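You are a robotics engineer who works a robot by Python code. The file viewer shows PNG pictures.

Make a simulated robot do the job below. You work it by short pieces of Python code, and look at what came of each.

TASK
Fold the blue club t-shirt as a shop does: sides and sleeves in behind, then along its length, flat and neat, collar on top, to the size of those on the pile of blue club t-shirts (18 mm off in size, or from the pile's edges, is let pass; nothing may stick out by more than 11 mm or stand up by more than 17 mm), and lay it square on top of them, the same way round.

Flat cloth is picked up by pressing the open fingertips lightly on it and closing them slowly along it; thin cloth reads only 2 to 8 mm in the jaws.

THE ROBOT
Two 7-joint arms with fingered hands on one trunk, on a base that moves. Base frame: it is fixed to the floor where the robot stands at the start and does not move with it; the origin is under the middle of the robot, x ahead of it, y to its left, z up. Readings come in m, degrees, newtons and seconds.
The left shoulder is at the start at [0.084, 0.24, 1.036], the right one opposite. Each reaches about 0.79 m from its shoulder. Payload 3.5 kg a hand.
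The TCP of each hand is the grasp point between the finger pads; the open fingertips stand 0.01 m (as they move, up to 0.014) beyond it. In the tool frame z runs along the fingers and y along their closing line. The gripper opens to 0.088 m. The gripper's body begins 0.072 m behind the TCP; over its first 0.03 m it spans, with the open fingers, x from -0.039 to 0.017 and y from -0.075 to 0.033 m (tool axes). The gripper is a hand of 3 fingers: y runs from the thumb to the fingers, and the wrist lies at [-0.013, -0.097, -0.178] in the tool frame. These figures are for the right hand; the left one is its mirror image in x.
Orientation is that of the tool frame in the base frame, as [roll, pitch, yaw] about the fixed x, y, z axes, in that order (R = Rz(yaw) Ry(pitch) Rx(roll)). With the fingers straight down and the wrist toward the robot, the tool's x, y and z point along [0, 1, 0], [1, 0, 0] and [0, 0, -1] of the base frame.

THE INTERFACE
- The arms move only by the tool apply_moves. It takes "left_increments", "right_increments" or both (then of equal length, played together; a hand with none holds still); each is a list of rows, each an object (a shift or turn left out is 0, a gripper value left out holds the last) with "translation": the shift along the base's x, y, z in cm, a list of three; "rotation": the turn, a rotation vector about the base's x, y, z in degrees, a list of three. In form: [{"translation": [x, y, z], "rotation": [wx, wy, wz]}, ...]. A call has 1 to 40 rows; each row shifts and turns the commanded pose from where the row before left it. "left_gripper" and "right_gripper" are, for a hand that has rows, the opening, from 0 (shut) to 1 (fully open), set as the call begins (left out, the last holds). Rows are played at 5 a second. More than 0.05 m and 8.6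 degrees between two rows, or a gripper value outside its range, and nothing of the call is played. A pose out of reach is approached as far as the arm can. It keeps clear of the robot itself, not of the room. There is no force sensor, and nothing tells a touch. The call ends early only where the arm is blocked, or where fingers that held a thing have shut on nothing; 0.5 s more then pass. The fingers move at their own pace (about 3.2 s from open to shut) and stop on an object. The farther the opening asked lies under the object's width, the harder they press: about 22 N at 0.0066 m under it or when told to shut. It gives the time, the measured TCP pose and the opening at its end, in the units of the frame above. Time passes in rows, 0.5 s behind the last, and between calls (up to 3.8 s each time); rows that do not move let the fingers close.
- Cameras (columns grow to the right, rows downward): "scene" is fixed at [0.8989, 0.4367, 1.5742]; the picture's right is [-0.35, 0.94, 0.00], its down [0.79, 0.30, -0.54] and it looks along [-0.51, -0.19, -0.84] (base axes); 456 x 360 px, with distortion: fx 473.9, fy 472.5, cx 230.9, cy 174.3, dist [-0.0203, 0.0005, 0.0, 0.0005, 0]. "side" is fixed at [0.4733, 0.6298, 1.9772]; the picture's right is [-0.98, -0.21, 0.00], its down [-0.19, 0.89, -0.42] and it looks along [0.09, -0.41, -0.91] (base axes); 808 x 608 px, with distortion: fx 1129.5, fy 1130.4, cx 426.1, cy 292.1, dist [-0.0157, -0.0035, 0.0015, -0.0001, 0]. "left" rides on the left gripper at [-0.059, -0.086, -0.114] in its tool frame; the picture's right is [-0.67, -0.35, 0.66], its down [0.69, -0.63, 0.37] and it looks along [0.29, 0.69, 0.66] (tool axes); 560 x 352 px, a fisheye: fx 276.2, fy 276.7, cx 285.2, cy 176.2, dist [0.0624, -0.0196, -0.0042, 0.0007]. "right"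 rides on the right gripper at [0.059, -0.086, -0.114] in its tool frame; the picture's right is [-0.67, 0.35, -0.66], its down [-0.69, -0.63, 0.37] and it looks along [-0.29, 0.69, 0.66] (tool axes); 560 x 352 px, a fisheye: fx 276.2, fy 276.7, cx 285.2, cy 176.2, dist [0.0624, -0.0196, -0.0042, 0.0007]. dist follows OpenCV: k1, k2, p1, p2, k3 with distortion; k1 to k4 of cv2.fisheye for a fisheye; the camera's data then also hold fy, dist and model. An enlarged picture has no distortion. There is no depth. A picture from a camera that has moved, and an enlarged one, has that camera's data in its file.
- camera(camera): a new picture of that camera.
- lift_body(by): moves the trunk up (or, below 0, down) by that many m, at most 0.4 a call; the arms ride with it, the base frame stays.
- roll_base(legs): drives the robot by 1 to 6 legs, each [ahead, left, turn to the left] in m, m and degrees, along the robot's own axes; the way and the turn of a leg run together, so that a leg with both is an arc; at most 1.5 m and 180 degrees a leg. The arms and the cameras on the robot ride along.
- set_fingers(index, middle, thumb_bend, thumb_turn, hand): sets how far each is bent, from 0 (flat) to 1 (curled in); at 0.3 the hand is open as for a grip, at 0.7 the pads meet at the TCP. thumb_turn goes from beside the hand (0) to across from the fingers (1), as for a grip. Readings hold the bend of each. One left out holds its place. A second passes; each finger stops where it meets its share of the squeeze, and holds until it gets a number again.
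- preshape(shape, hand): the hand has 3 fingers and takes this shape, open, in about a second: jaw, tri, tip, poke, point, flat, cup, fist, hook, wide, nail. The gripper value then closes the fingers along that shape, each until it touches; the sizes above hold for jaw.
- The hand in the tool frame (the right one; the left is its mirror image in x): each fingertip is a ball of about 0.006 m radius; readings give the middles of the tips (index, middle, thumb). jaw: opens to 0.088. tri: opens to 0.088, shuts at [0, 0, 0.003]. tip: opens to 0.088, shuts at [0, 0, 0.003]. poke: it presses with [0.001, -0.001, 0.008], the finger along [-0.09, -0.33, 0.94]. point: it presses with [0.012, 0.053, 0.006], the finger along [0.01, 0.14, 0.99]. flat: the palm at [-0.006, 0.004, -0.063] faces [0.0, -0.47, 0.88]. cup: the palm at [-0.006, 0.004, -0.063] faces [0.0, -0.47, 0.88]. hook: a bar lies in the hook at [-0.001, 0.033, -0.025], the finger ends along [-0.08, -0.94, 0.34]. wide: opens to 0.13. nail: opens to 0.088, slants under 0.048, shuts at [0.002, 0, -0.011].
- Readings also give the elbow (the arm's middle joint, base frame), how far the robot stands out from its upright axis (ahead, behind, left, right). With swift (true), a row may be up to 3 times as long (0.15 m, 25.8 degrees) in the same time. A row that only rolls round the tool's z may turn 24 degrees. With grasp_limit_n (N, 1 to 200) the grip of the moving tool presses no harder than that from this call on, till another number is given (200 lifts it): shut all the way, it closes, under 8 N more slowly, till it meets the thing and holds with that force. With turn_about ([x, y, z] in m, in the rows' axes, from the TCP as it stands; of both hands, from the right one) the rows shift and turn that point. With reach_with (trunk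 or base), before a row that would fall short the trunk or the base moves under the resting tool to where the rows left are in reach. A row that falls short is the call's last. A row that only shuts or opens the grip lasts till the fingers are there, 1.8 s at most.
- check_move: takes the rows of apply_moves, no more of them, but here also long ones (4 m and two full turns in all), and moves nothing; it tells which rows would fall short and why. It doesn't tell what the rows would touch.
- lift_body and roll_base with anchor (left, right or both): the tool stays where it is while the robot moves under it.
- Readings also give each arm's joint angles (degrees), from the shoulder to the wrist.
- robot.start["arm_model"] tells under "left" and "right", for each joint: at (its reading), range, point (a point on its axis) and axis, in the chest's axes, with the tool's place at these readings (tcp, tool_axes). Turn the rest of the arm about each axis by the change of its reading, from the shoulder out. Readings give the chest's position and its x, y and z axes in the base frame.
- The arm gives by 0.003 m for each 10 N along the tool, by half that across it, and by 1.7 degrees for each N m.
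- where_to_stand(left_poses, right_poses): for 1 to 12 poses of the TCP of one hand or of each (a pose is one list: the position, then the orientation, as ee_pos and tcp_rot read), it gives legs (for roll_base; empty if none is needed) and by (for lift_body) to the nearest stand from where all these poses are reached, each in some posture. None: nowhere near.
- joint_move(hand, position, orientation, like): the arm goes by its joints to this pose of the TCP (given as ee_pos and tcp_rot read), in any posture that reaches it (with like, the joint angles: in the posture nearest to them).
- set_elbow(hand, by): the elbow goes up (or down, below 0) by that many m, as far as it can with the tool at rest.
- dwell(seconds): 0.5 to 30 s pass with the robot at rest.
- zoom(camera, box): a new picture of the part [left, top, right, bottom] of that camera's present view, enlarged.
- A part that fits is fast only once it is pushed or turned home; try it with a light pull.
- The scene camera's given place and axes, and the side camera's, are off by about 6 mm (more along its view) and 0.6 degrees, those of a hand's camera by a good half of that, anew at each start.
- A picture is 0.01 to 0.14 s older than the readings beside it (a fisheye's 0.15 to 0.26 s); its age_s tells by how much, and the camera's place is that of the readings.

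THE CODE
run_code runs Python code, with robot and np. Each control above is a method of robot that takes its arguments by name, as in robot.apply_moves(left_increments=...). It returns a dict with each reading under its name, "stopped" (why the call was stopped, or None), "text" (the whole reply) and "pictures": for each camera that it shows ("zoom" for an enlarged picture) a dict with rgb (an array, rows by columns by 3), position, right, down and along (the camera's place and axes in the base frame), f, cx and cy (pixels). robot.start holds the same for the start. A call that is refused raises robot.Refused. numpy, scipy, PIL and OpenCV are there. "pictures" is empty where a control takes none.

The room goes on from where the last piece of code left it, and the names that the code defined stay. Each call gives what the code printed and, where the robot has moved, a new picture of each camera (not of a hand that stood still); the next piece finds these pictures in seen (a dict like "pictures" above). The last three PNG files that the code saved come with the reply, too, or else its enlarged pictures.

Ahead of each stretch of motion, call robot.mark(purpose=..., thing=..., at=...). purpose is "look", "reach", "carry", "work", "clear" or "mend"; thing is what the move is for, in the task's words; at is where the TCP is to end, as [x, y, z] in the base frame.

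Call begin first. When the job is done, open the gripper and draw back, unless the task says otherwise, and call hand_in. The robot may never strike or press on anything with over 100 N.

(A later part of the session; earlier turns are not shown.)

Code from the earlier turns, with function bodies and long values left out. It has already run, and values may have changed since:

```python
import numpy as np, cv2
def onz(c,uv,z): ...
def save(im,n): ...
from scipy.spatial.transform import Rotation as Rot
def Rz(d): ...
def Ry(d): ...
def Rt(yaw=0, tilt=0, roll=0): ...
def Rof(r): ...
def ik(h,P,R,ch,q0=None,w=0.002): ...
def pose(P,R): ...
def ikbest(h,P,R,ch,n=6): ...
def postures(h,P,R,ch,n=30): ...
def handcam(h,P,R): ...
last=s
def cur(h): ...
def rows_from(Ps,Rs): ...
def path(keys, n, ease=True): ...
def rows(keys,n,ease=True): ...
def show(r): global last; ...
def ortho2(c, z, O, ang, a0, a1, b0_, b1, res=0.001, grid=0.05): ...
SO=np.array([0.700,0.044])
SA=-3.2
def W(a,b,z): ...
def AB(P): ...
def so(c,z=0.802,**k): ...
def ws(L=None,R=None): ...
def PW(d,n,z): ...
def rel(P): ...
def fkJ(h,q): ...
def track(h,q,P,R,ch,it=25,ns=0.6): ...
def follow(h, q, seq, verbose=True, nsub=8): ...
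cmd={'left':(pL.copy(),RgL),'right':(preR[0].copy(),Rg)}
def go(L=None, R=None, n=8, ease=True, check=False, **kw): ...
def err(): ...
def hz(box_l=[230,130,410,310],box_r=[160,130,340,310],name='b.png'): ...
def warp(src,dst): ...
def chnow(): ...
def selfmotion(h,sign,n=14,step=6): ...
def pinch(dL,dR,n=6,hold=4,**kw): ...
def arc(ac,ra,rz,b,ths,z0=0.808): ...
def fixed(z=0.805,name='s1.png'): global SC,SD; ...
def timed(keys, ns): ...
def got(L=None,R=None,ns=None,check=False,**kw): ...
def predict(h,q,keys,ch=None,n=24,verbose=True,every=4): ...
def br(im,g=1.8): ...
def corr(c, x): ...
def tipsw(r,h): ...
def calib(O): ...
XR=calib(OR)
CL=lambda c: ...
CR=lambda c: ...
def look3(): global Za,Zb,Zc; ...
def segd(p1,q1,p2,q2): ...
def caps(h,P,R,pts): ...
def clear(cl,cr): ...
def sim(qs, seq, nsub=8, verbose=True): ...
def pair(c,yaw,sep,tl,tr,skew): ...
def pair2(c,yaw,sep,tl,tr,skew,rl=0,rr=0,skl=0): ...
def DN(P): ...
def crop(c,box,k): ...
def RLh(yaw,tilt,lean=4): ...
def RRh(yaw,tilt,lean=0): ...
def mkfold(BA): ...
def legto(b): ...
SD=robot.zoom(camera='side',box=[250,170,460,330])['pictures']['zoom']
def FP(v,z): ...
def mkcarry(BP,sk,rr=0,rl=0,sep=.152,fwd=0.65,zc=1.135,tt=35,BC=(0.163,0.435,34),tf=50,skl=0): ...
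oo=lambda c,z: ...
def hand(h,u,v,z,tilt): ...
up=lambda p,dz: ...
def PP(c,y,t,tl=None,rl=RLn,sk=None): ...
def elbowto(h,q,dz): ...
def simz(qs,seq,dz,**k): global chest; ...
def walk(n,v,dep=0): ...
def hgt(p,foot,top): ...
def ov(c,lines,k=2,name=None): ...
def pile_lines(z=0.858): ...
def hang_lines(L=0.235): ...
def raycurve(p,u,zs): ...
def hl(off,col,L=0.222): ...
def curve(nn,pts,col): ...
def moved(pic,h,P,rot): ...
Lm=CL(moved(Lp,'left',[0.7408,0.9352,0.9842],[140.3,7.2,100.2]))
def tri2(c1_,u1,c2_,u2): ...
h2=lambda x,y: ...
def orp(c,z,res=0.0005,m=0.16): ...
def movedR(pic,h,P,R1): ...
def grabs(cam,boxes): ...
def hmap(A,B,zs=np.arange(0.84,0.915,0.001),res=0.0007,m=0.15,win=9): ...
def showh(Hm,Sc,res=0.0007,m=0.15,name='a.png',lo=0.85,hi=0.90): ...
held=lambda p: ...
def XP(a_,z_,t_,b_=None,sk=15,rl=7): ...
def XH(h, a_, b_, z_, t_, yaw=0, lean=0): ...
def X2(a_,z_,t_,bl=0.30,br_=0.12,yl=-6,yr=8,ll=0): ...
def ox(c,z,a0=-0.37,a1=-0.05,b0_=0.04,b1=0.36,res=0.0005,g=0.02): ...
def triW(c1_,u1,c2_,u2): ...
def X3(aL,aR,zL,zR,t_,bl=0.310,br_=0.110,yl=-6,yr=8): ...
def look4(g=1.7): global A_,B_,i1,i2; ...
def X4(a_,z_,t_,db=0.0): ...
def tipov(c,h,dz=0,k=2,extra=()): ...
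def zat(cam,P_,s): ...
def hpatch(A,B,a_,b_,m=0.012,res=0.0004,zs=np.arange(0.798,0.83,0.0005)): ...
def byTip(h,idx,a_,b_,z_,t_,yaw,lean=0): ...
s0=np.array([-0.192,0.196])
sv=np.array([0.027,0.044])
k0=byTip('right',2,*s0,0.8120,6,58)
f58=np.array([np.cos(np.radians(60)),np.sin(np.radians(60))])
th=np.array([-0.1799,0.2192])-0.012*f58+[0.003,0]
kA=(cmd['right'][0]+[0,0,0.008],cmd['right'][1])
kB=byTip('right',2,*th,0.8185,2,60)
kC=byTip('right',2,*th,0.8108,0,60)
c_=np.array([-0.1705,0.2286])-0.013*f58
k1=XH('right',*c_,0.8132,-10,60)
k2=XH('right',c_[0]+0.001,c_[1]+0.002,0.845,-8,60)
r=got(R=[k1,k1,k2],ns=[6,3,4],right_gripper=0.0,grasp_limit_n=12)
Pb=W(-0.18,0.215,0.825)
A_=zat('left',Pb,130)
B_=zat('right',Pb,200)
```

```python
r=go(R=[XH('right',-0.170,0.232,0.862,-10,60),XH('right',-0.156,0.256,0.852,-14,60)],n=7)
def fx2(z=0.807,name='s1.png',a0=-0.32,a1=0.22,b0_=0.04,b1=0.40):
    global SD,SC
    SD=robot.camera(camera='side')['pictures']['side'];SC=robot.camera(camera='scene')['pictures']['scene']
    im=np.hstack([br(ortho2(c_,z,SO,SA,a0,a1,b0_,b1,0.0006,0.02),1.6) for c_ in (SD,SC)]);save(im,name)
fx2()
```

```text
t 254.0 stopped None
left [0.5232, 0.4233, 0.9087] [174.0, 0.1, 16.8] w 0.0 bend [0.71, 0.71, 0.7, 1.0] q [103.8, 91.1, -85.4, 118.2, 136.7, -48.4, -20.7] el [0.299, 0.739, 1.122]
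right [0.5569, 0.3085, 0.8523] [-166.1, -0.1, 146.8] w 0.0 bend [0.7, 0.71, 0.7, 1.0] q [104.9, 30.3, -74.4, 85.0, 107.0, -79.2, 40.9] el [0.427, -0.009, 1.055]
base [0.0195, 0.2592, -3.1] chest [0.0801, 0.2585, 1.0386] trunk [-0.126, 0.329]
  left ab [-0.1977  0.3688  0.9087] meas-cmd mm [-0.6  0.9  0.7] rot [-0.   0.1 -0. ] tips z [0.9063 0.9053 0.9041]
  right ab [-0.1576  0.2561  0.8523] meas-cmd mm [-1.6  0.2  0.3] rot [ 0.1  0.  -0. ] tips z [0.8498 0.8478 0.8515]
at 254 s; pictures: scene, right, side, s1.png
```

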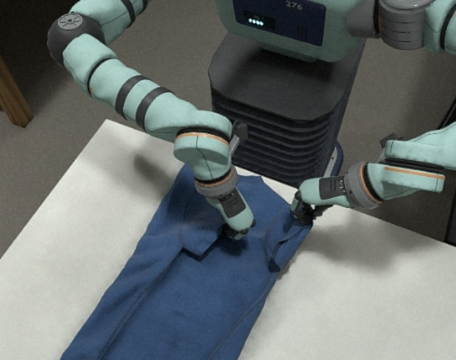

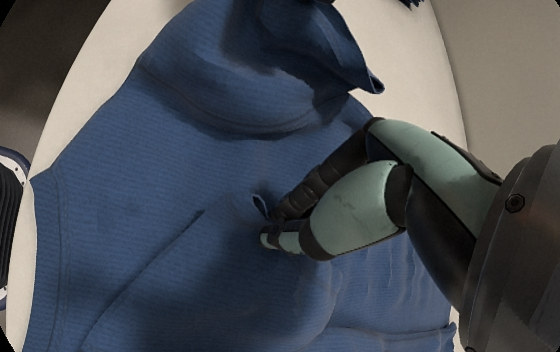

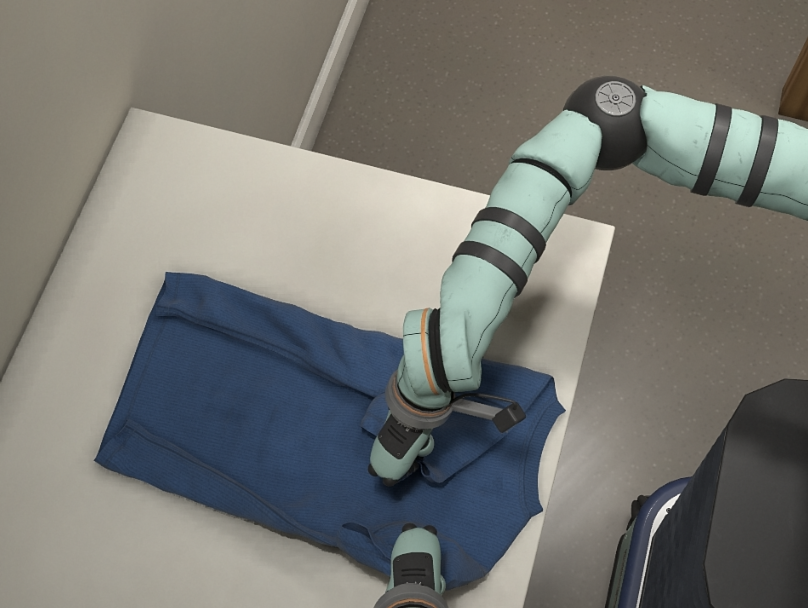

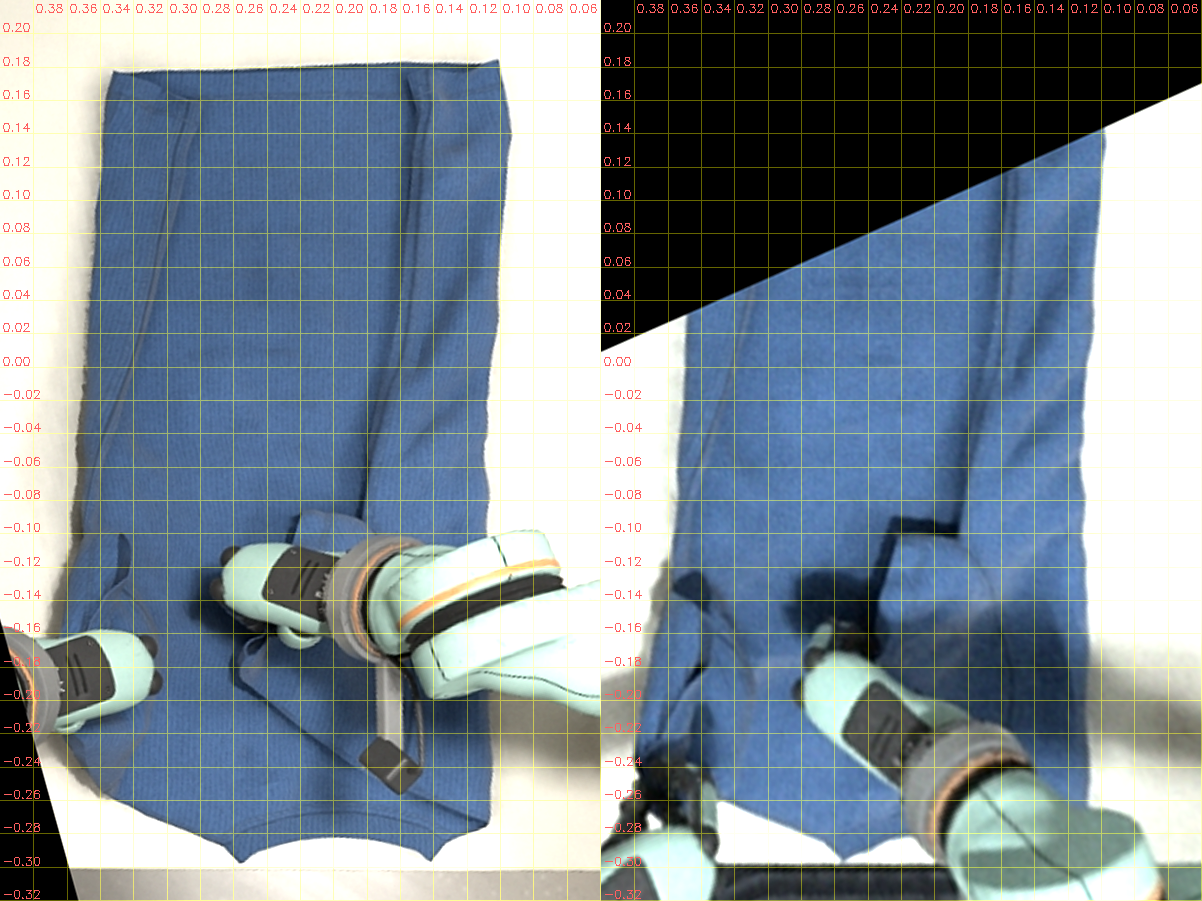

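```python
r=go(R=[XH('right',-0.154,0.261,0.8195,-16,60)],n=4)
kR=[XH('right',-0.152,0.265,0.8215,-10,60),XH('right',-0.147,0.274,0.824,-4,60),XH('right',-0.147,0.274,0.85,-2,60),XH('right',-0.17,0.16,0.895,-3,55),XH('right',-0.19,0.015,0.905,-3,45)]
L0=cmd['left'];kL=[L0,L0,L0,XH('left',-0.196,0.345,0.918,4,-70),XH('left',-0.190,0.27,0.92,-2,-70)]
r=got(L=kL,R=kR,ns=[4,2,2,5,5],right_gripper=0.36)
if r['stopped'] is None:
    r=go(L=[XH('left',-0.181,0.205,0.888,-8,-70),XH('left',-0.172,0.168,0.852,-14,-70)],n=7)
fx2()
```

```text
t 255.5 stopped None
left [0.5232, 0.4234, 0.9087] [174.0, 0.1, 16.8] w 0.0 bend [0.71, 0.71, 0.7, 1.0] q [103.8, 91.1, -85.4, 118.2, 136.7, -48.4, -20.7] el [0.299, 0.739, 1.122]
right [0.5597, 0.3133, 0.8206] [-164.0, 0.0, 146.8] w 0.0 bend [0.7, 0.71, 0.7, 1.0] q [102.9, 26.9, -76.1, 81.0, 105.3, -78.6, 39.4] el [0.428, 0.005, 1.038]
base [0.0196, 0.2592, -3.1] chest [0.0801, 0.2586, 1.0386] trunk [-0.126, 0.329]
  left ab [-0.1977  0.3689  0.9087] meas-cmd mm [-0.6  1.   0.7] rot [-0.   0.1 -0. ] tips z [0.9063 0.9053 0.9041]
  right ab [-0.1551  0.261   0.8206] meas-cmd mm [-1.1  0.1  1.1] rot [-0.  0.  0.] tips z [0.8181 0.8162 0.8202]
t 260.5 stopped None
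left [0.5246, 0.3243, 0.9206] [-178.0, 0.1, 16.6] w 0.0 bend [0.71, 0.71, 0.7, 1.0] q [116.9, 71.9, -90.9, 114.5, 124.8, -52.5, 5.9] el [0.373, 0.666, 1.147]
right [0.5102, 0.0689, 0.9058] [-177.2, 0.0, 131.9] w 0.0317 bend [0.56, 0.56, 0.55, 1.0] q [91.0, 81.9, -63.3, 123.9, 105.7, -67.5, 40.9] el [0.283, -0.234, 1.087]
base [0.0195, 0.2592, -3.1] chest [0.0796, 0.2569, 1.0384] trunk [-0.126, 0.329]
  left ab [-0.1908  0.2701  0.9206] meas-cmd mm [-0.8  0.1  0.6] rot [-0.   0.1 -0.2] tips z [0.9184 0.916  0.9173]
  right ab [-0.1909  0.0143  0.9058] meas-cmd mm [-0.9 -0.7  0.8] rot [ 0.1 -0.1  0.1] tips z [0.9014 0.9016 0.9051]
t 263.3 stopped None
left [0.537, 0.2216, 0.8519] [-166.1, 0.2, 16.7] w 0.0 bend [0.71, 0.71, 0.7, 1.0] q [118.9, 43.6, -97.7, 96.5, 120.0, -56.0, 18.2] el [0.437, 0.534, 1.136]
right [0.5105, 0.0684, 0.9058] [-177.2, -0.1, 131.9] w 0.0317 bend [0.56, 0.56, 0.55, 1.0] q [90.7, 81.8, -63.4, 123.8, 105.4, -67.4, 40.8] el [0.283, -0.234, 1.088]
base [0.0196, 0.2592, -3.1] chest [0.0792, 0.2562, 1.04] trunk [-0.126, 0.329]
  left ab [-0.1727  0.1682  0.8519] meas-cmd mm [-0.6  0.3 -0.1] rot [-0.2  0.2 -0.1] tips z [0.85   0.8473 0.8506]
  right ab [-0.1906  0.0138  0.9058] meas-cmd mm [-0.6 -1.2  0.8] rot [ 0.2 -0.1  0.1] tips z [0.9014 0.9016 0.9051]
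at 265 s; pictures: scene, right, left, side, s1.png
```

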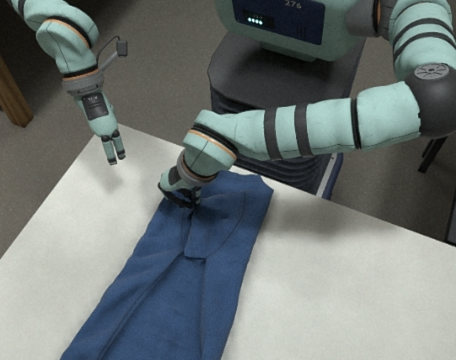

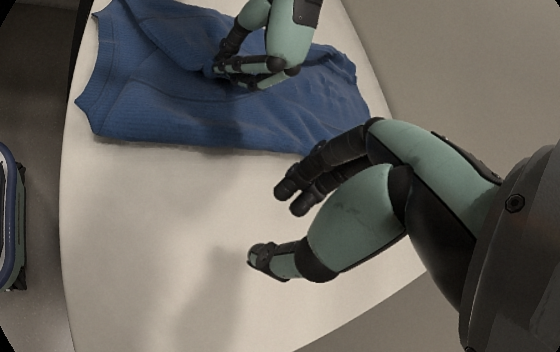

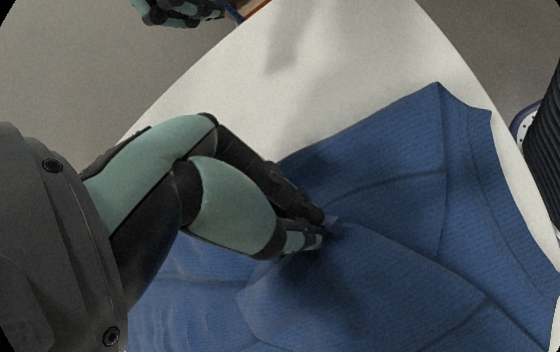

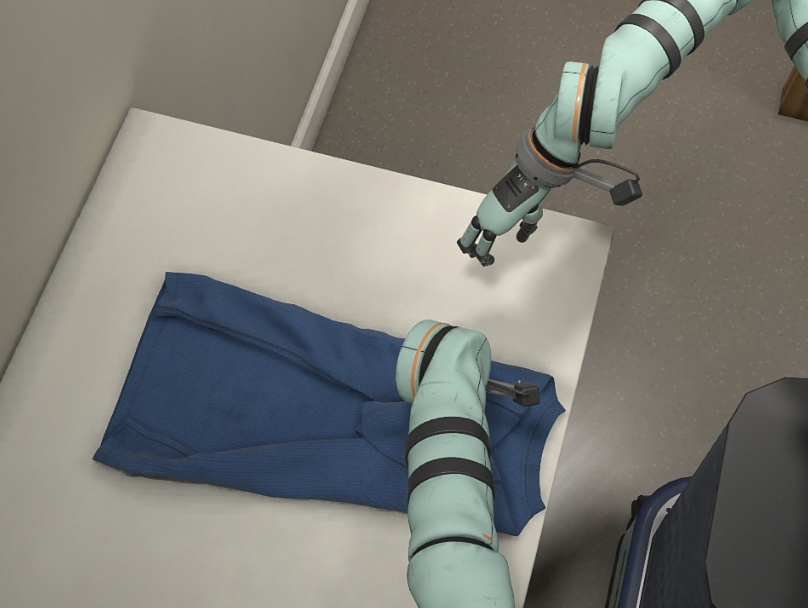

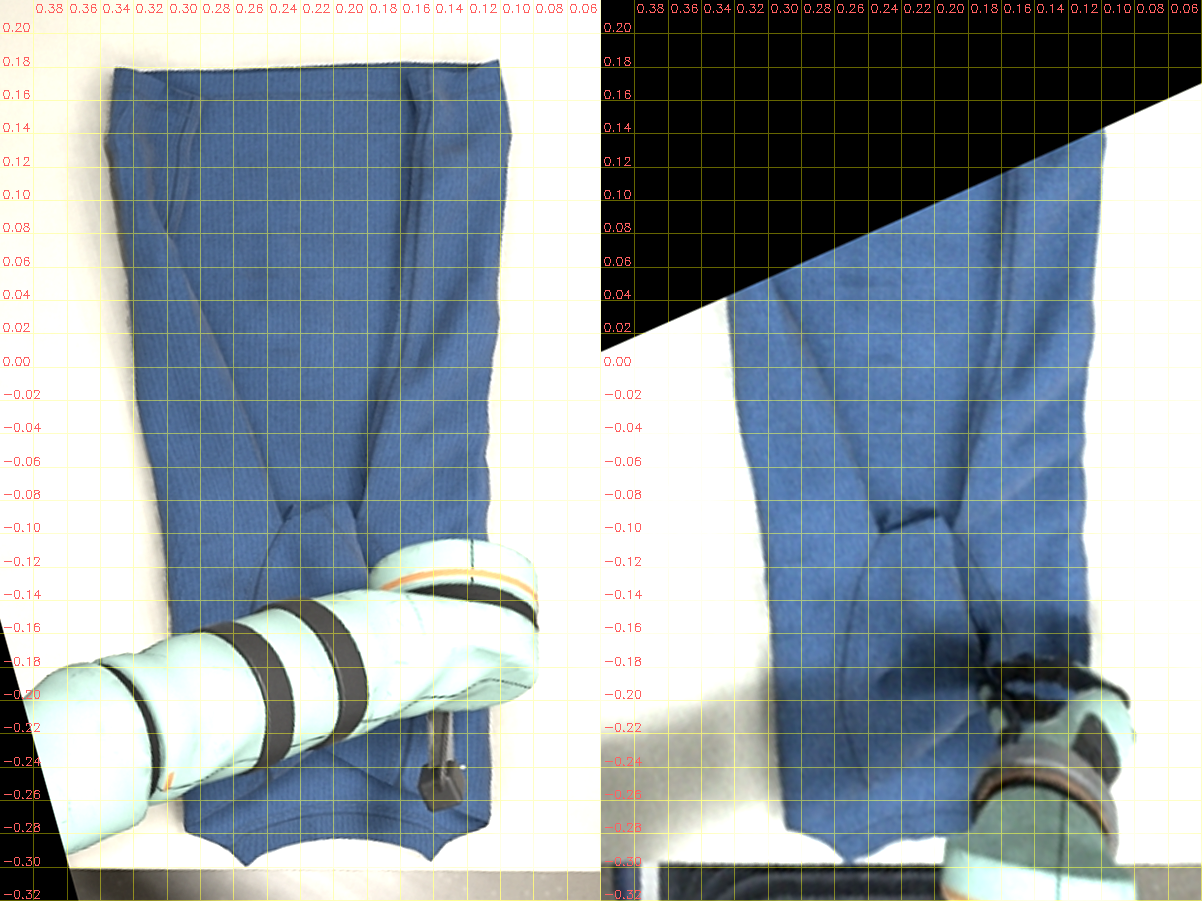

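```python
r=go(L=[XH('left',-0.170,0.164,0.8265,-14,-70)],n=4)
kL=[XH('left',-0.169,0.162,0.829,-8,-70),XH('left',-0.168,0.159,0.833,-3,-70),XH('left',-0.167,0.16,0.86,0,-70),XH('left',-0.08,0.27,0.905,0,-45),XH('left',0.02,0.345,0.90,0,-30)]
R0=cmd['right'];kR=[R0,R0,R0,XH('right',-0.10,0.04,0.905,0,38),XH('right',0.02,0.075,0.90,0,30)]
r=got(L=kL,R=kR,ns=[4,2,2,5,5],left_gripper=0.36)
fx2()
Za=robot.zoom(camera='side',box=[330,330,590,560])['pictures']['zoom'];save(br(Za['rgb'],1.9),'a.png')
Zb=robot.zoom(camera='scene',box=[130,150,290,290])['pictures']['zoom'];save(cv2.resize(br(Zb['rgb'],1.9),None,fx=2,fy=2,interpolation=cv2.INTER_CUBIC),'b.png')
```

```text
t 265.9 stopped None
left [0.5388, 0.2179, 0.8274] [-166.1, 0.2, 16.7] w 0.0 bend [0.71, 0.71, 0.7, 1.0] q [116.4, 41.7, -98.5, 95.3, 116.7, -53.9, 18.4] el [0.441, 0.528, 1.121]
right [0.5104, 0.0684, 0.9059] [-177.2, -0.1, 131.9] w 0.0317 bend [0.56, 0.56, 0.55, 1.0] q [90.7, 81.8, -63.4, 123.8, 105.4, -67.4, 40.8] el [0.283, -0.234, 1.088]
base [0.0196, 0.2592, -3.1] chest [0.0792, 0.2562, 1.04] trunk [-0.126, 0.329]
  left ab [-0.1707  0.1646  0.8274] meas-cmd mm [-0.6  0.7  0.9] rot [-0.2  0.2 -0.1] tips z [0.8255 0.8228 0.8261]
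  right ab [-0.1907  0.0138  0.9059] meas-cmd mm [-0.7 -1.2  0.9] rot [ 0.2 -0.1  0.1] tips z [0.9015 0.9017 0.9052]
t 270.9 stopped None
left [0.7391, 0.3881, 0.9003] [179.9, 0.0, 56.6] w 0.0325 bend [0.55, 0.55, 0.55, 1.0] q [113.7, 56.7, -97.7, 71.3, 119.1, -49.9, 19.7] el [0.419, 0.605, 1.122]
right [0.7236, 0.1177, 0.9003] [179.9, 0.1, 117.0] w 0.0317 bend [0.56, 0.56, 0.55, 1.0] q [99.7, 47.7, -68.1, 70.0, 99.6, -68.7, 35.0] el [0.402, -0.101, 1.059]
base [0.0196, 0.2592, -3.1] chest [0.0805, 0.2572, 1.0391] trunk [-0.126, 0.329]
  left ab [0.0198 0.3457 0.9003] meas-cmd mm [-0.1  0.8  0.3] rot [-0.1 -0.1 -0.2] tips z [0.8973 0.8964 0.8987]
  right ab [0.0194 0.0749 0.9003] meas-cmd mm [-0.6 -0.1  0.3] rot [-0.  -0.1  0.2] tips z [0.897  0.8972 0.8985]
at 271 s; pictures: scene, right, left, side, s1.png, a.png, b.png
```

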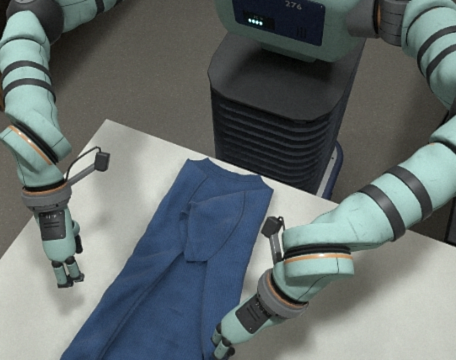

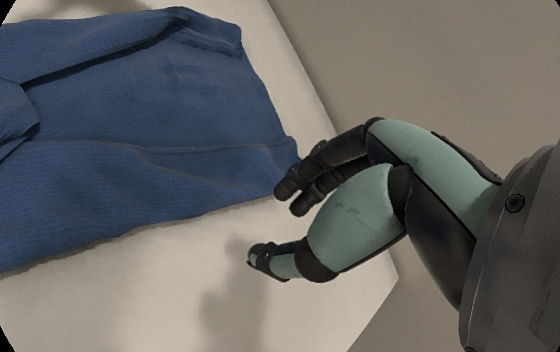

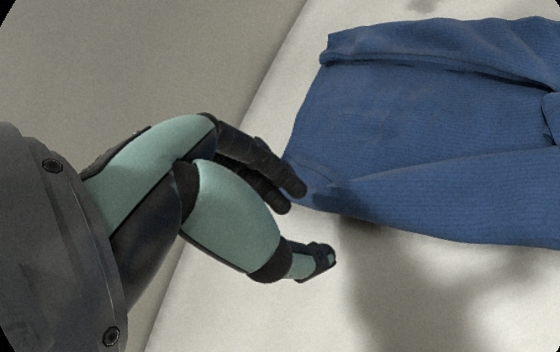

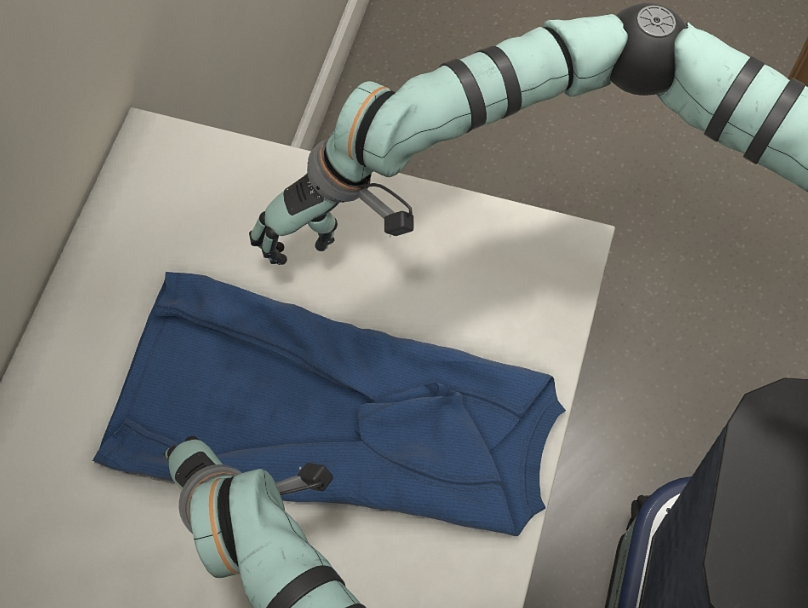

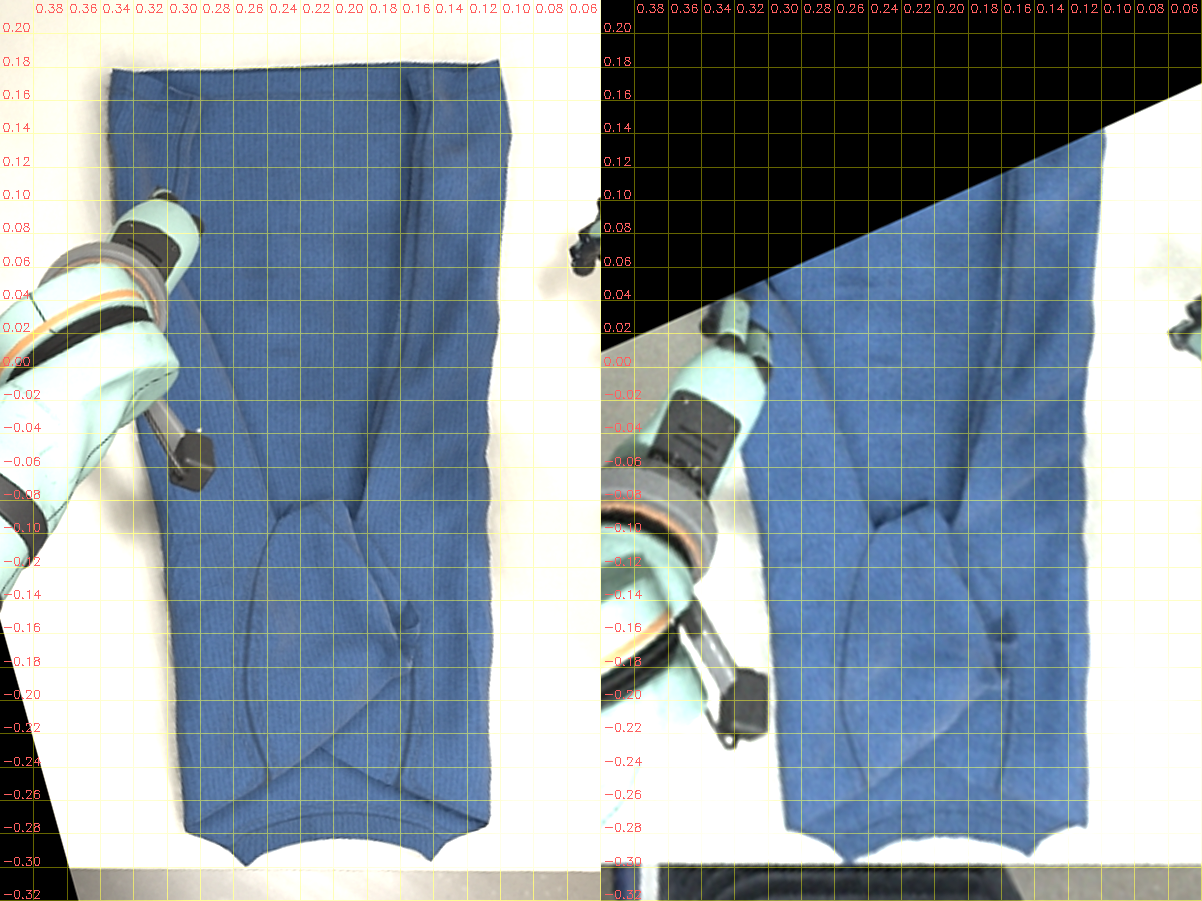

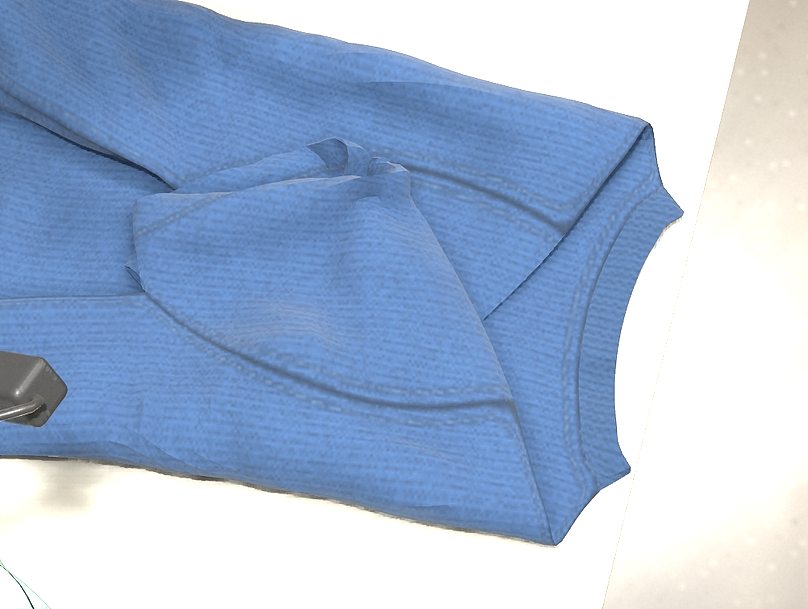

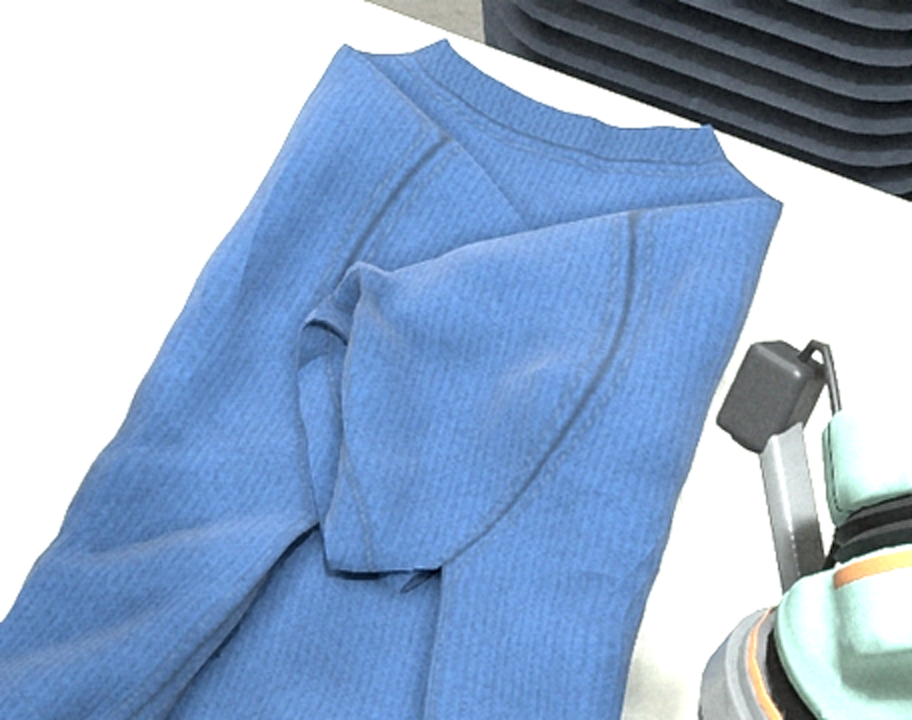

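```python
print('crumple',triW(Za,(398,166),Zb,h2(362,265)),'arch',triW(Za,(325,140),Zb,h2(312,318)))
def XL(h,a_,b_,z_,t_,yaw,lean=12): return (W(a_,b_,z_),Rz(SA)@Ry(-lean)@Rt(yaw,t_))
B3=(0.122,0.254,SA)
oL=XL('left',0.138,0.293,0.85,0,-62);oR=XL('right',0.152,0.148,0.85,0,62)
qL=last['left_joint angles'];qR=last['right_joint angles'];Bsn=last['robot x, y, heading']
seq=[('now',cmd['left'],cmd['right'],Bsn,0),('roll',None,None,B3,1),('over',oL,oR,B3,0),('down',XL('left',0.138,0.293,0.815,0,-62),XL('right',0.152,0.148,0.815,0,62),B3,0),
 ('Lin',XL('left',0.152,0.235,0.82,-12,-62),XL('right',0.152,0.125,0.84,0,62),B3,0),('Rin',XL('left',0.14,0.33,0.88,0,-40),XL('right',0.155,0.195,0.82,-12,62),B3,0)]
rep=sim({'left':qL,'right':qR},seq)
if all(c_>0.015 and i[h]['e']<6 for _,i,c_,_ in rep for h in i):
    robot.mark(purpose='mend',thing='hem flaps of the blue club t-shirt',at=oL[0].tolist())
    r=robot.roll_base(legs=[legto(B3)]);show(r)
    for h in cmd: cmd[h]=cur(h)
    r=go(L=[oL],R=[oR],n=7)
    A_=CL(robot.zoom(camera='left',box=[220,20,500,300])['pictures']['zoom']);B_=CR(robot.zoom(camera='right',box=[70,20,350,300])['pictures']['zoom'])
    save(np.hstack([tipov(A_,'left',-0.036,1.5),tipov(B_,'right',-0.036,1.5)]),'c.png')
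```

```text
crumple (array([-0.1801,  0.165 ,  0.8311]), 4.8) arch (array([-0.1496,  0.1635,  0.8404]), 1.2)
now       gap 200 l [113, 55, -98, 69, 119, -50, 19] e0 m45 el[0.42, 0.6, 1.12] zmin1.12 | r [99, 47, -68, 68, 100, -68, 34] e0 m64 el[0.41, -0.1, 1.06] zmin1.06
roll      gap 200 l [113, 55, -98, 69, 119, -50, 19] e0 m45 el[0.53, 0.6, 1.12] zmin1.12 | r [99, 47, -68, 68, 100, -68, 34] e0 m64 el[0.51, -0.1, 1.06] zmin1.06
over      gap 76 l [99, 46, -81, 59, 126, -48, -28] e0 m38 el[0.54, 0.57, 1.05] zmin1.05 | r [94, 30, -59, 47, 106, -60, -19] e0 m45 el[0.53, -0.03, 1.01] zmin1.01
down      gap 76 l [96, 45, -81, 58, 125, -45, -31] e0 m38 el[0.54, 0.57, 1.03] zmin1.03 | r [91, 28, -59, 45, 104, -56, -23] e0 m43 el[0.52, -0.03, 0.99] zmin0.99
Lin       gap 35 l [104, 25, -86, 33, 127, -61, -24] e0 m31 el[0.56, 0.46, 1.04] zmin1.03 | r [92, 33, -58, 49, 106, -60, -21] e0 m44 el[0.52, -0.05, 1.0] zmin0.99
Rin       gap 36 l [108, 55, -96, 72, 109, -35, 7] e0 m39 el[0.53, 0.6, 1.1] zmin1.05 | r [105, 5, -61, 5, 108, -66, -30] e11 m3 el[0.52, 0.11, 1.03] zmin1.00
at 271 s; pictures: none, as the robot has not moved
```

```python
B3=(0.125,0.245,SA);YL,YR,LN=-56,50,15
oL=XL('left',0.138,0.293,0.85,0,YL,LN);oR=XL('right',0.150,0.148,0.85,0,YR,LN)
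seq=[('now',cmd['left'],cmd['right'],Bsn,0),('roll',None,None,B3,1),('over',oL,oR,B3,0),('down',XL('left',0.138,0.293,0.815,0,YL,LN),XL('right',0.150,0.148,0.815,0,YR,LN),B3,0),
 ('Lin',XL('left',0.152,0.232,0.82,-12,YL,LN),XL('right',0.150,0.125,0.84,0,YR,LN),B3,0),('Rin',XL('left',0.14,0.33,0.88,0,-40),XL('right',0.155,0.198,0.82,-10,YR,LN),B3,0)]
rep=sim({'left':qL,'right':qR},seq)
if all(c_>0.015 and i[h]['e']<6 and i[h]['m']>15 for _,i,c_,_ in rep for h in i):
    robot.mark(purpose='mend',thing='hem flaps of the blue club t-shirt',at=oL[0].tolist())
    r=robot.roll_base(legs=[legto(B3)]);show(r)
    for h in cmd: cmd[h]=cur(h)
    r=go(L=[oL],R=[oR],n=7)
    A_=CL(robot.zoom(camera='left',box=[220,20,500,300])['pictures']['zoom']);B_=CR(robot.zoom(camera='right',box=[70,20,350,300])['pictures']['zoom'])
    save(np.hstack([tipov(A_,'left',-0.036,1.5),tipov(B_,'right',-0.036,1.5)]),'c.png')
```

```text
now       gap 200 l [113, 55, -98, 69, 119, -50, 19] e0 m45 el[0.42, 0.6, 1.12] zmin1.12 | r [99, 47, -68, 68, 100, -68, 34] e0 m64 el[0.41, -0.1, 1.06] zmin1.06
roll      gap 200 l [113, 55, -98, 69, 119, -50, 19] e0 m45 el[0.53, 0.59, 1.12] zmin1.12 | r [99, 47, -68, 68, 100, -68, 34] e0 m64 el[0.51, -0.11, 1.06] zmin1.06
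over      gap 75 l [100, 51, -86, 69, 116, -38, -18] e0 m46 el[0.54, 0.58, 1.06] zmin1.06 | r [94, 35, -66, 61, 88, -50, 7] e0 m58 el[0.52, -0.06, 1.01] zmin1.01
down      gap 75 l [97, 49, -86, 67, 114, -34, -20] e0 m48 el[0.54, 0.58, 1.04] zmin1.04 | r [91, 33, -67, 59, 85, -46, 6] e0 m56 el[0.52, -0.06, 0.99] zmin0.99
Lin       gap 32 l [105, 32, -91, 47, 118, -50, -10] e0 m45 el[0.56, 0.48, 1.05] zmin1.05 | r [92, 38, -66, 63, 89, -49, 5] e0 m57 el[0.52, -0.08, 1.01] zmin0.99
Rin       gap 34 l [108, 57, -95, 74, 108, -35, 7] e0 m47 el[0.53, 0.6, 1.1] zmin1.06 | r [100, 16, -68, 35, 94, -58, 2] e0 m33 el[0.53, 0.04, 1.01] zmin1.01
t 272.8 stopped None
left [0.8431, 0.3723, 0.9007] [179.9, 0.0, 56.5] w 0.0325 bend [0.55, 0.55, 0.55, 1.0] q [113.8, 56.8, -97.7, 71.4, 119.1, -49.9, 19.8] el [0.524, 0.59, 1.123]
right [0.8272, 0.1022, 0.9008] [179.9, 0.2, 116.9] w 0.0317 bend [0.56, 0.56, 0.55, 1.0] q [99.8, 47.8, -68.1, 70.1, 99.6, -68.7, 35.1] el [0.506, -0.117, 1.059]
base [0.123, 0.2446, -3.1] chest [0.1845, 0.2427, 1.0391] trunk [-0.126, 0.329]
t 274.7 stopped None
left [0.8547, 0.3289, 0.8496] [171.5, -12.4, 31.7] w 0.0325 bend [0.55, 0.55, 0.55, 1.0] q [100.3, 52.4, -85.2, 69.9, 114.7, -38.4, -16.3] el [0.535, 0.586, 1.061]
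right [0.8584, 0.1835, 0.8492] [170.0, 11.3, 135.8] w 0.0317 bend [0.56, 0.56, 0.55, 1.0] q [93.9, 35.2, -65.3, 62.1, 87.1, -50.4, 8.2] el [0.521, -0.066, 1.01]
base [0.1229, 0.2446, -3.1] chest [0.1847, 0.243, 1.0391] trunk [-0.126, 0.329]
  left ab [0.1386 0.2931 0.8496] meas-cmd mm [ 0.6  0.1 -0.4] rot [ 0.  0. -0.] tips z [0.8487 0.8509 0.8447]
  right ab [0.1504 0.1481 0.8492] meas-cmd mm [ 0.4  0.1 -0.8] rot [ 0.3 -0.1  0. ] tips z [0.8489 0.8518 0.8435]
Traceback (most recent call last):
  File "code155", line 11, in <module>
    A_=CL(robot.zoom(camera='left',box=[220,20,500,300])['pictures']['zoom']);B_=CR(robot.zoom(camera='right',box=[70,20,350,300])['pictures']['zoom'])
  File "code57", line 24, in <lambda>
    CL=lambda c:corr(c,XL);CR=lambda c:corr(c,XR)
                ~~~~^^^^^^
  File "code57", line 5, in corr
    d['position']=c['position']+A@x[:3];B=A@Rot.from_rotvec(x[3:]).as_matrix()
                                  ~^^^^
TypeError: 'function' object is not subscriptable
at 275 s; pictures: scene, right, left, side, 429_zoom.png
```

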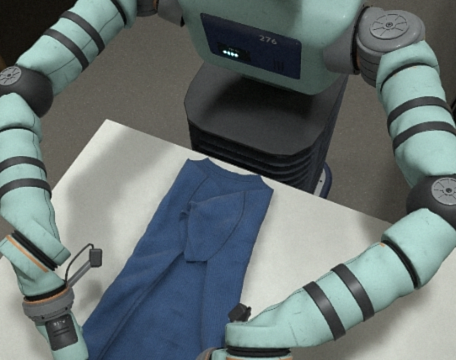

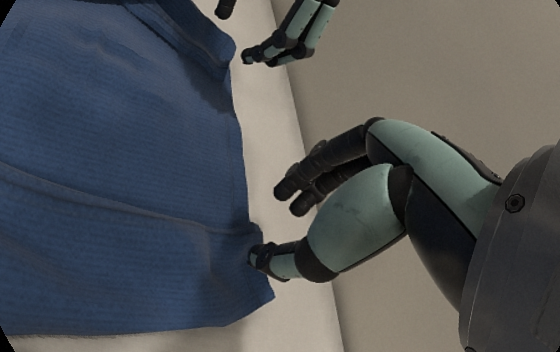

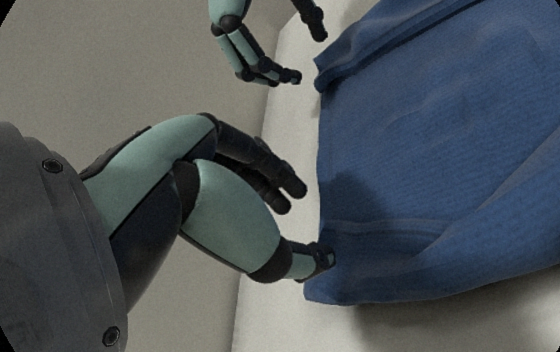

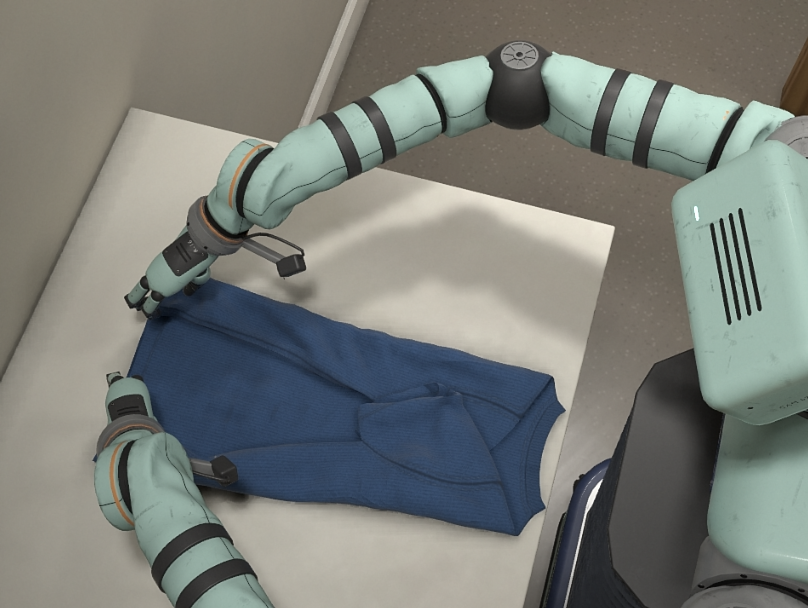

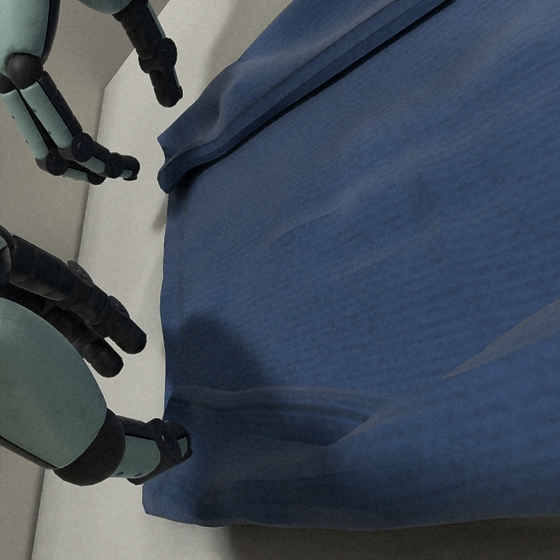

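```python
HL=XL
raw=moved(seen['left'],'left',[0.7408,0.9352,0.9842],[140.3,7.2,100.2])
Am=np.stack([raw['right'],raw['down'],raw['along']],1);Bm=np.stack([Lm['right'],Lm['down'],Lm['along']],1)
XL=np.r_[Am.T@(Lm['position']-raw['position']),Rot.from_matrix(Am.T@Bm).as_rotvec()];print(XL[:3]*1000,np.degrees(XL[3:]),XR)
t_=CL(raw);print(t_['position']-Lm['position'],t_['along']-Lm['along'])
A_=CL(robot.zoom(camera='left',box=[220,20,500,300])['pictures']['zoom']);B_=CR(robot.zoom(camera='right',box=[70,20,350,300])['pictures']['zoom'])
save(np.hstack([tipov(A_,'left',-0.036,1.5),tipov(B_,'right',-0.036,1.5)]),'c.png')
save(np.hstack([ox(A_,0.812,0.02,0.21,0.07,0.36,0.0004,0.01),ox(B_,0.812,0.02,0.21,0.07,0.36,0.0004,0.01)]),'b.png')
```

```text
[-3.7803  3.9744  2.7145] [ 0.2064 -0.5369 -0.1599] [-0.0013  0.0032  0.0011  0.0034  0.0024  0.0036]
[-0.  0.  0.] [-0.0001  0.      0.0001]
at 275 s; pictures: c.png, b.png
```

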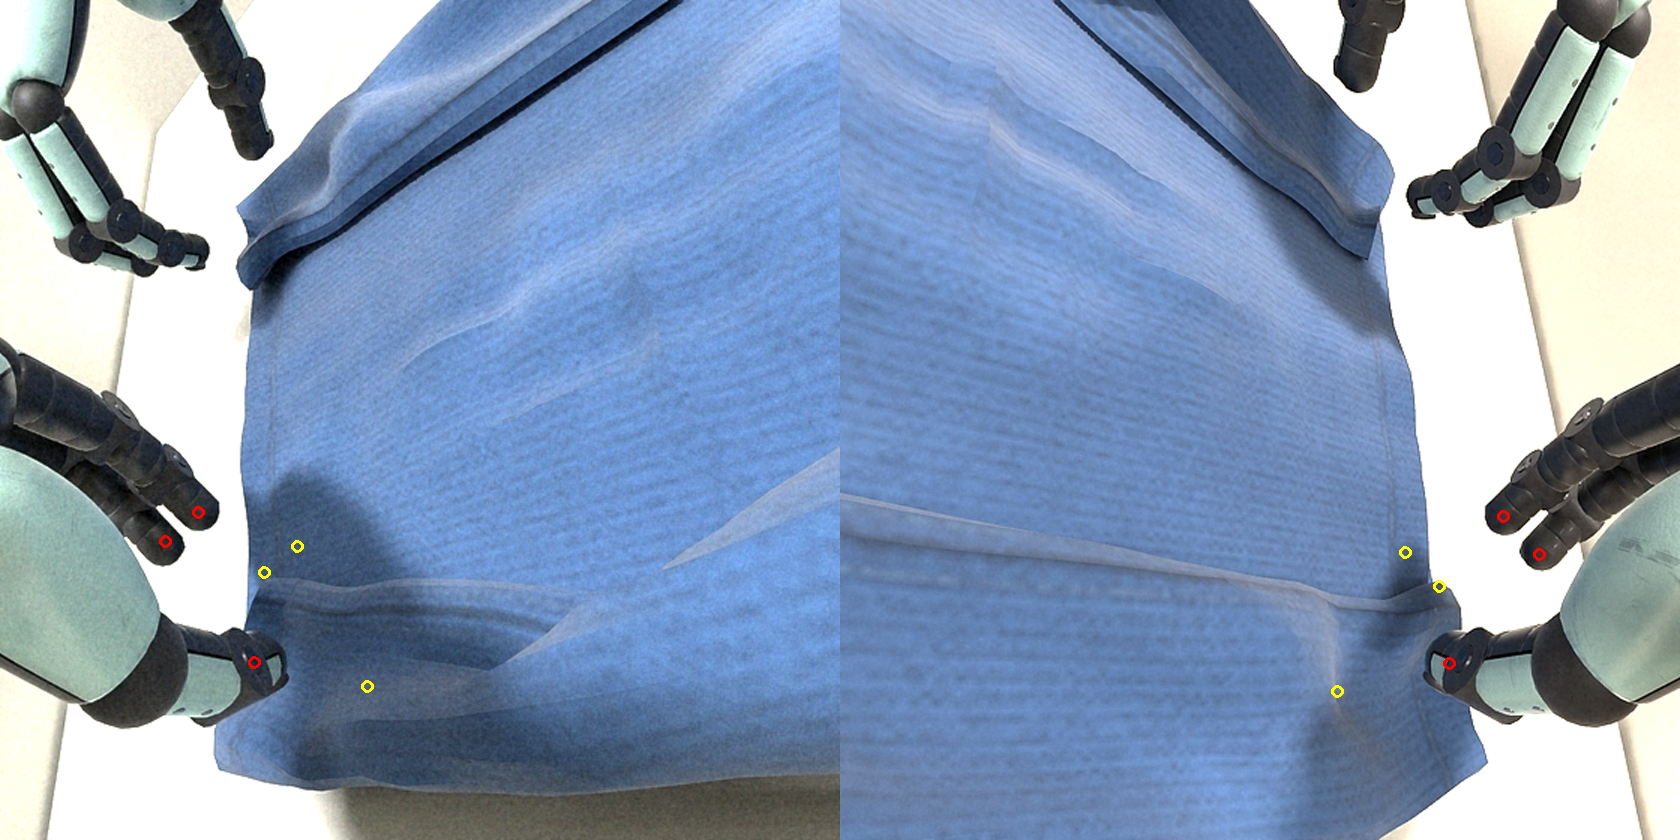

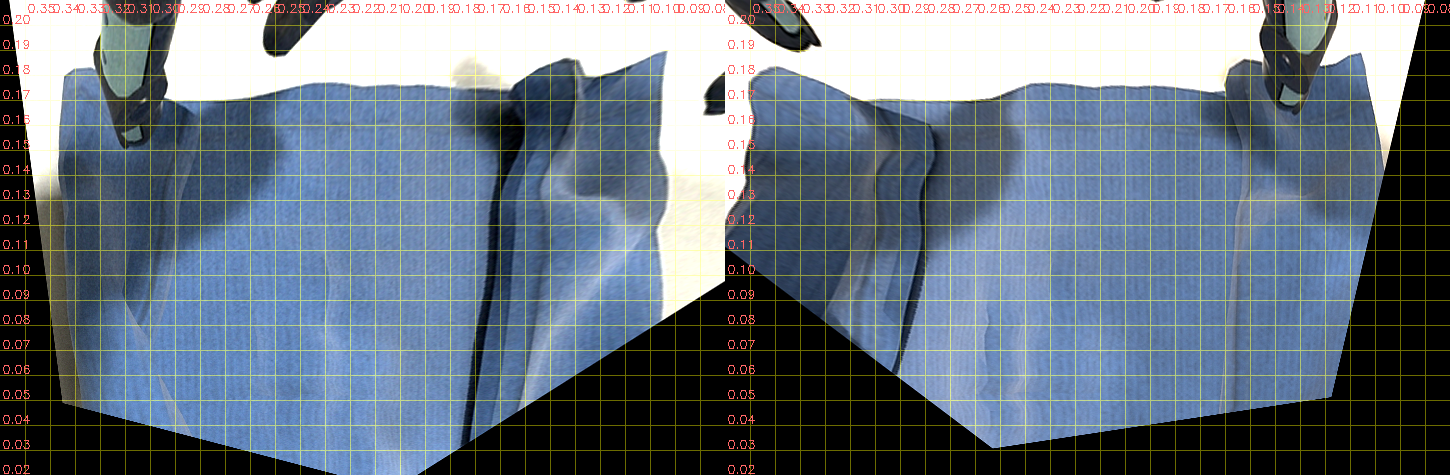

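```python
fL=np.array([np.cos(np.radians(YL)),np.sin(np.radians(YL))]);fR=np.array([np.cos(np.radians(YR)),np.sin(np.radians(YR))])
cL=np.array([0.130,0.290]);cR=np.array([0.138,0.153])
dL=HL('left',*cL,0.8150,-11,YL,LN);dR=HL('right',*cR,0.8152,-12,YR,LN)
r=got(L=[(dL[0]+[0,0,0.015],dL[1]),dL],R=[(dR[0]+[0,0,0.015],dR[1]),dR],ns=[3,3]);print(AB(tipsw(r,'left')),AB(tipsw(r,'right')))
if r['stopped'] is None:
    pL=HL('left',*(cL-0.008*fL),0.8145,-16,YL,LN);pR=HL('right',*(cR-0.008*fR),0.8147,-16,YR,LN)
    uL=HL('left',*(cL-0.004*fL),0.842,-14,YL,LN);uR=HL('right',*(cR-0.008*fR),0.84,-14,YR,LN)
    r=got(L=[pL,pL,uL],R=[pR,pR,uR],ns=[6,3,4],left_gripper=0.0,right_gripper=0.0,grasp_limit_n=12)
if r['stopped']:
    for h in cmd: cmd[h]=cur(h)
print(r['left_fingertips'],r['right_fingertips'])
A_=CL(robot.zoom(camera='left',box=[220,20,500,300])['pictures']['zoom']);B_=CR(robot.zoom(camera='right',box=[70,20,350,300])['pictures']['zoom'])
save(cv2.resize(br(np.hstack([A_['rgb'],B_['rgb']]),2.0),None,fx=1.5,fy=1.5,interpolation=cv2.INTER_CUBIC),'c.png')
```

```text
t 276.9 stopped None
left [0.8461, 0.3264, 0.8145] [-177.9, -12.4, 31.8] w 0.0325 bend [0.55, 0.55, 0.55, 1.0] q [104.1, 46.7, -93.3, 65.9, 113.5, -44.4, -7.8] el [0.546, 0.555, 1.066]
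right [0.8461, 0.1887, 0.8148] [-177.9, 11.2, 135.9] w 0.0317 bend [0.56, 0.56, 0.55, 1.0] q [96.7, 28.3, -68.9, 53.3, 91.2, -61.5, 11.4] el [0.528, -0.027, 1.011]
base [0.1229, 0.2446, -3.1] chest [0.1847, 0.2429, 1.039] trunk [-0.126, 0.329]
  left ab [0.1301 0.2901 0.8145] meas-cmd mm [ 0.1  0.1 -0.5] rot [-0.3 -0.2 -0. ] tips z [0.8098 0.8117 0.8138]
  right ab [0.1378 0.1526 0.8148] meas-cmd mm [-0.2 -0.4 -0.4] rot [0.3 0.1 0.1] tips z [0.8099 0.813  0.8139]
[[0.139  0.2707 0.8098]
 [0.1506 0.2769 0.8117]
 [0.117  0.3096 0.8138]] [[0.1495 0.1715 0.8099]
 [0.16   0.1612 0.813 ]
 [0.1228 0.1351 0.8139]]
t 280.0 stopped None
left [0.8438, 0.3296, 0.8423] [-174.3, -12.3, 31.9] w 0.0 bend [0.7, 0.71, 0.7, 1.0] q [107.5, 46.7, -93.2, 65.2, 116.2, -51.8, -4.7] el [0.545, 0.549, 1.084]
right [0.8411, 0.1824, 0.8404] [-175.9, 11.3, 135.9] w 0.0 bend [0.71, 0.72, 0.7, 1.0] q [98.9, 29.9, -68.1, 55.1, 93.8, -67.1, 13.8] el [0.529, -0.032, 1.026]
base [0.1229, 0.2446, -3.1] chest [0.1847, 0.2428, 1.039] trunk [-0.126, 0.329]
  left ab [0.1276 0.2932 0.8423] meas-cmd mm [-0.1 -0.1  0.3] rot [0.1 0.2 0.2] tips z [0.8381 0.8395 0.8389]
  right ab [0.1332 0.1461 0.8404] meas-cmd mm [ 0.3 -0.8  0.4] rot [0.2 0.  0.1] tips z [0.836  0.8382 0.8359]
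[[-0.0055, 0.0019, 0.0029], [0.0106, 0.0008, 0.0051], [-0.0008, -0.0086, 0.0042]] [[0.0076, -0.0007, 0.003], [-0.0116, -0.001, 0.0046], [0.0016, -0.0102, 0.005]]
at 280 s; pictures: scene, right, left, side, c.png
```

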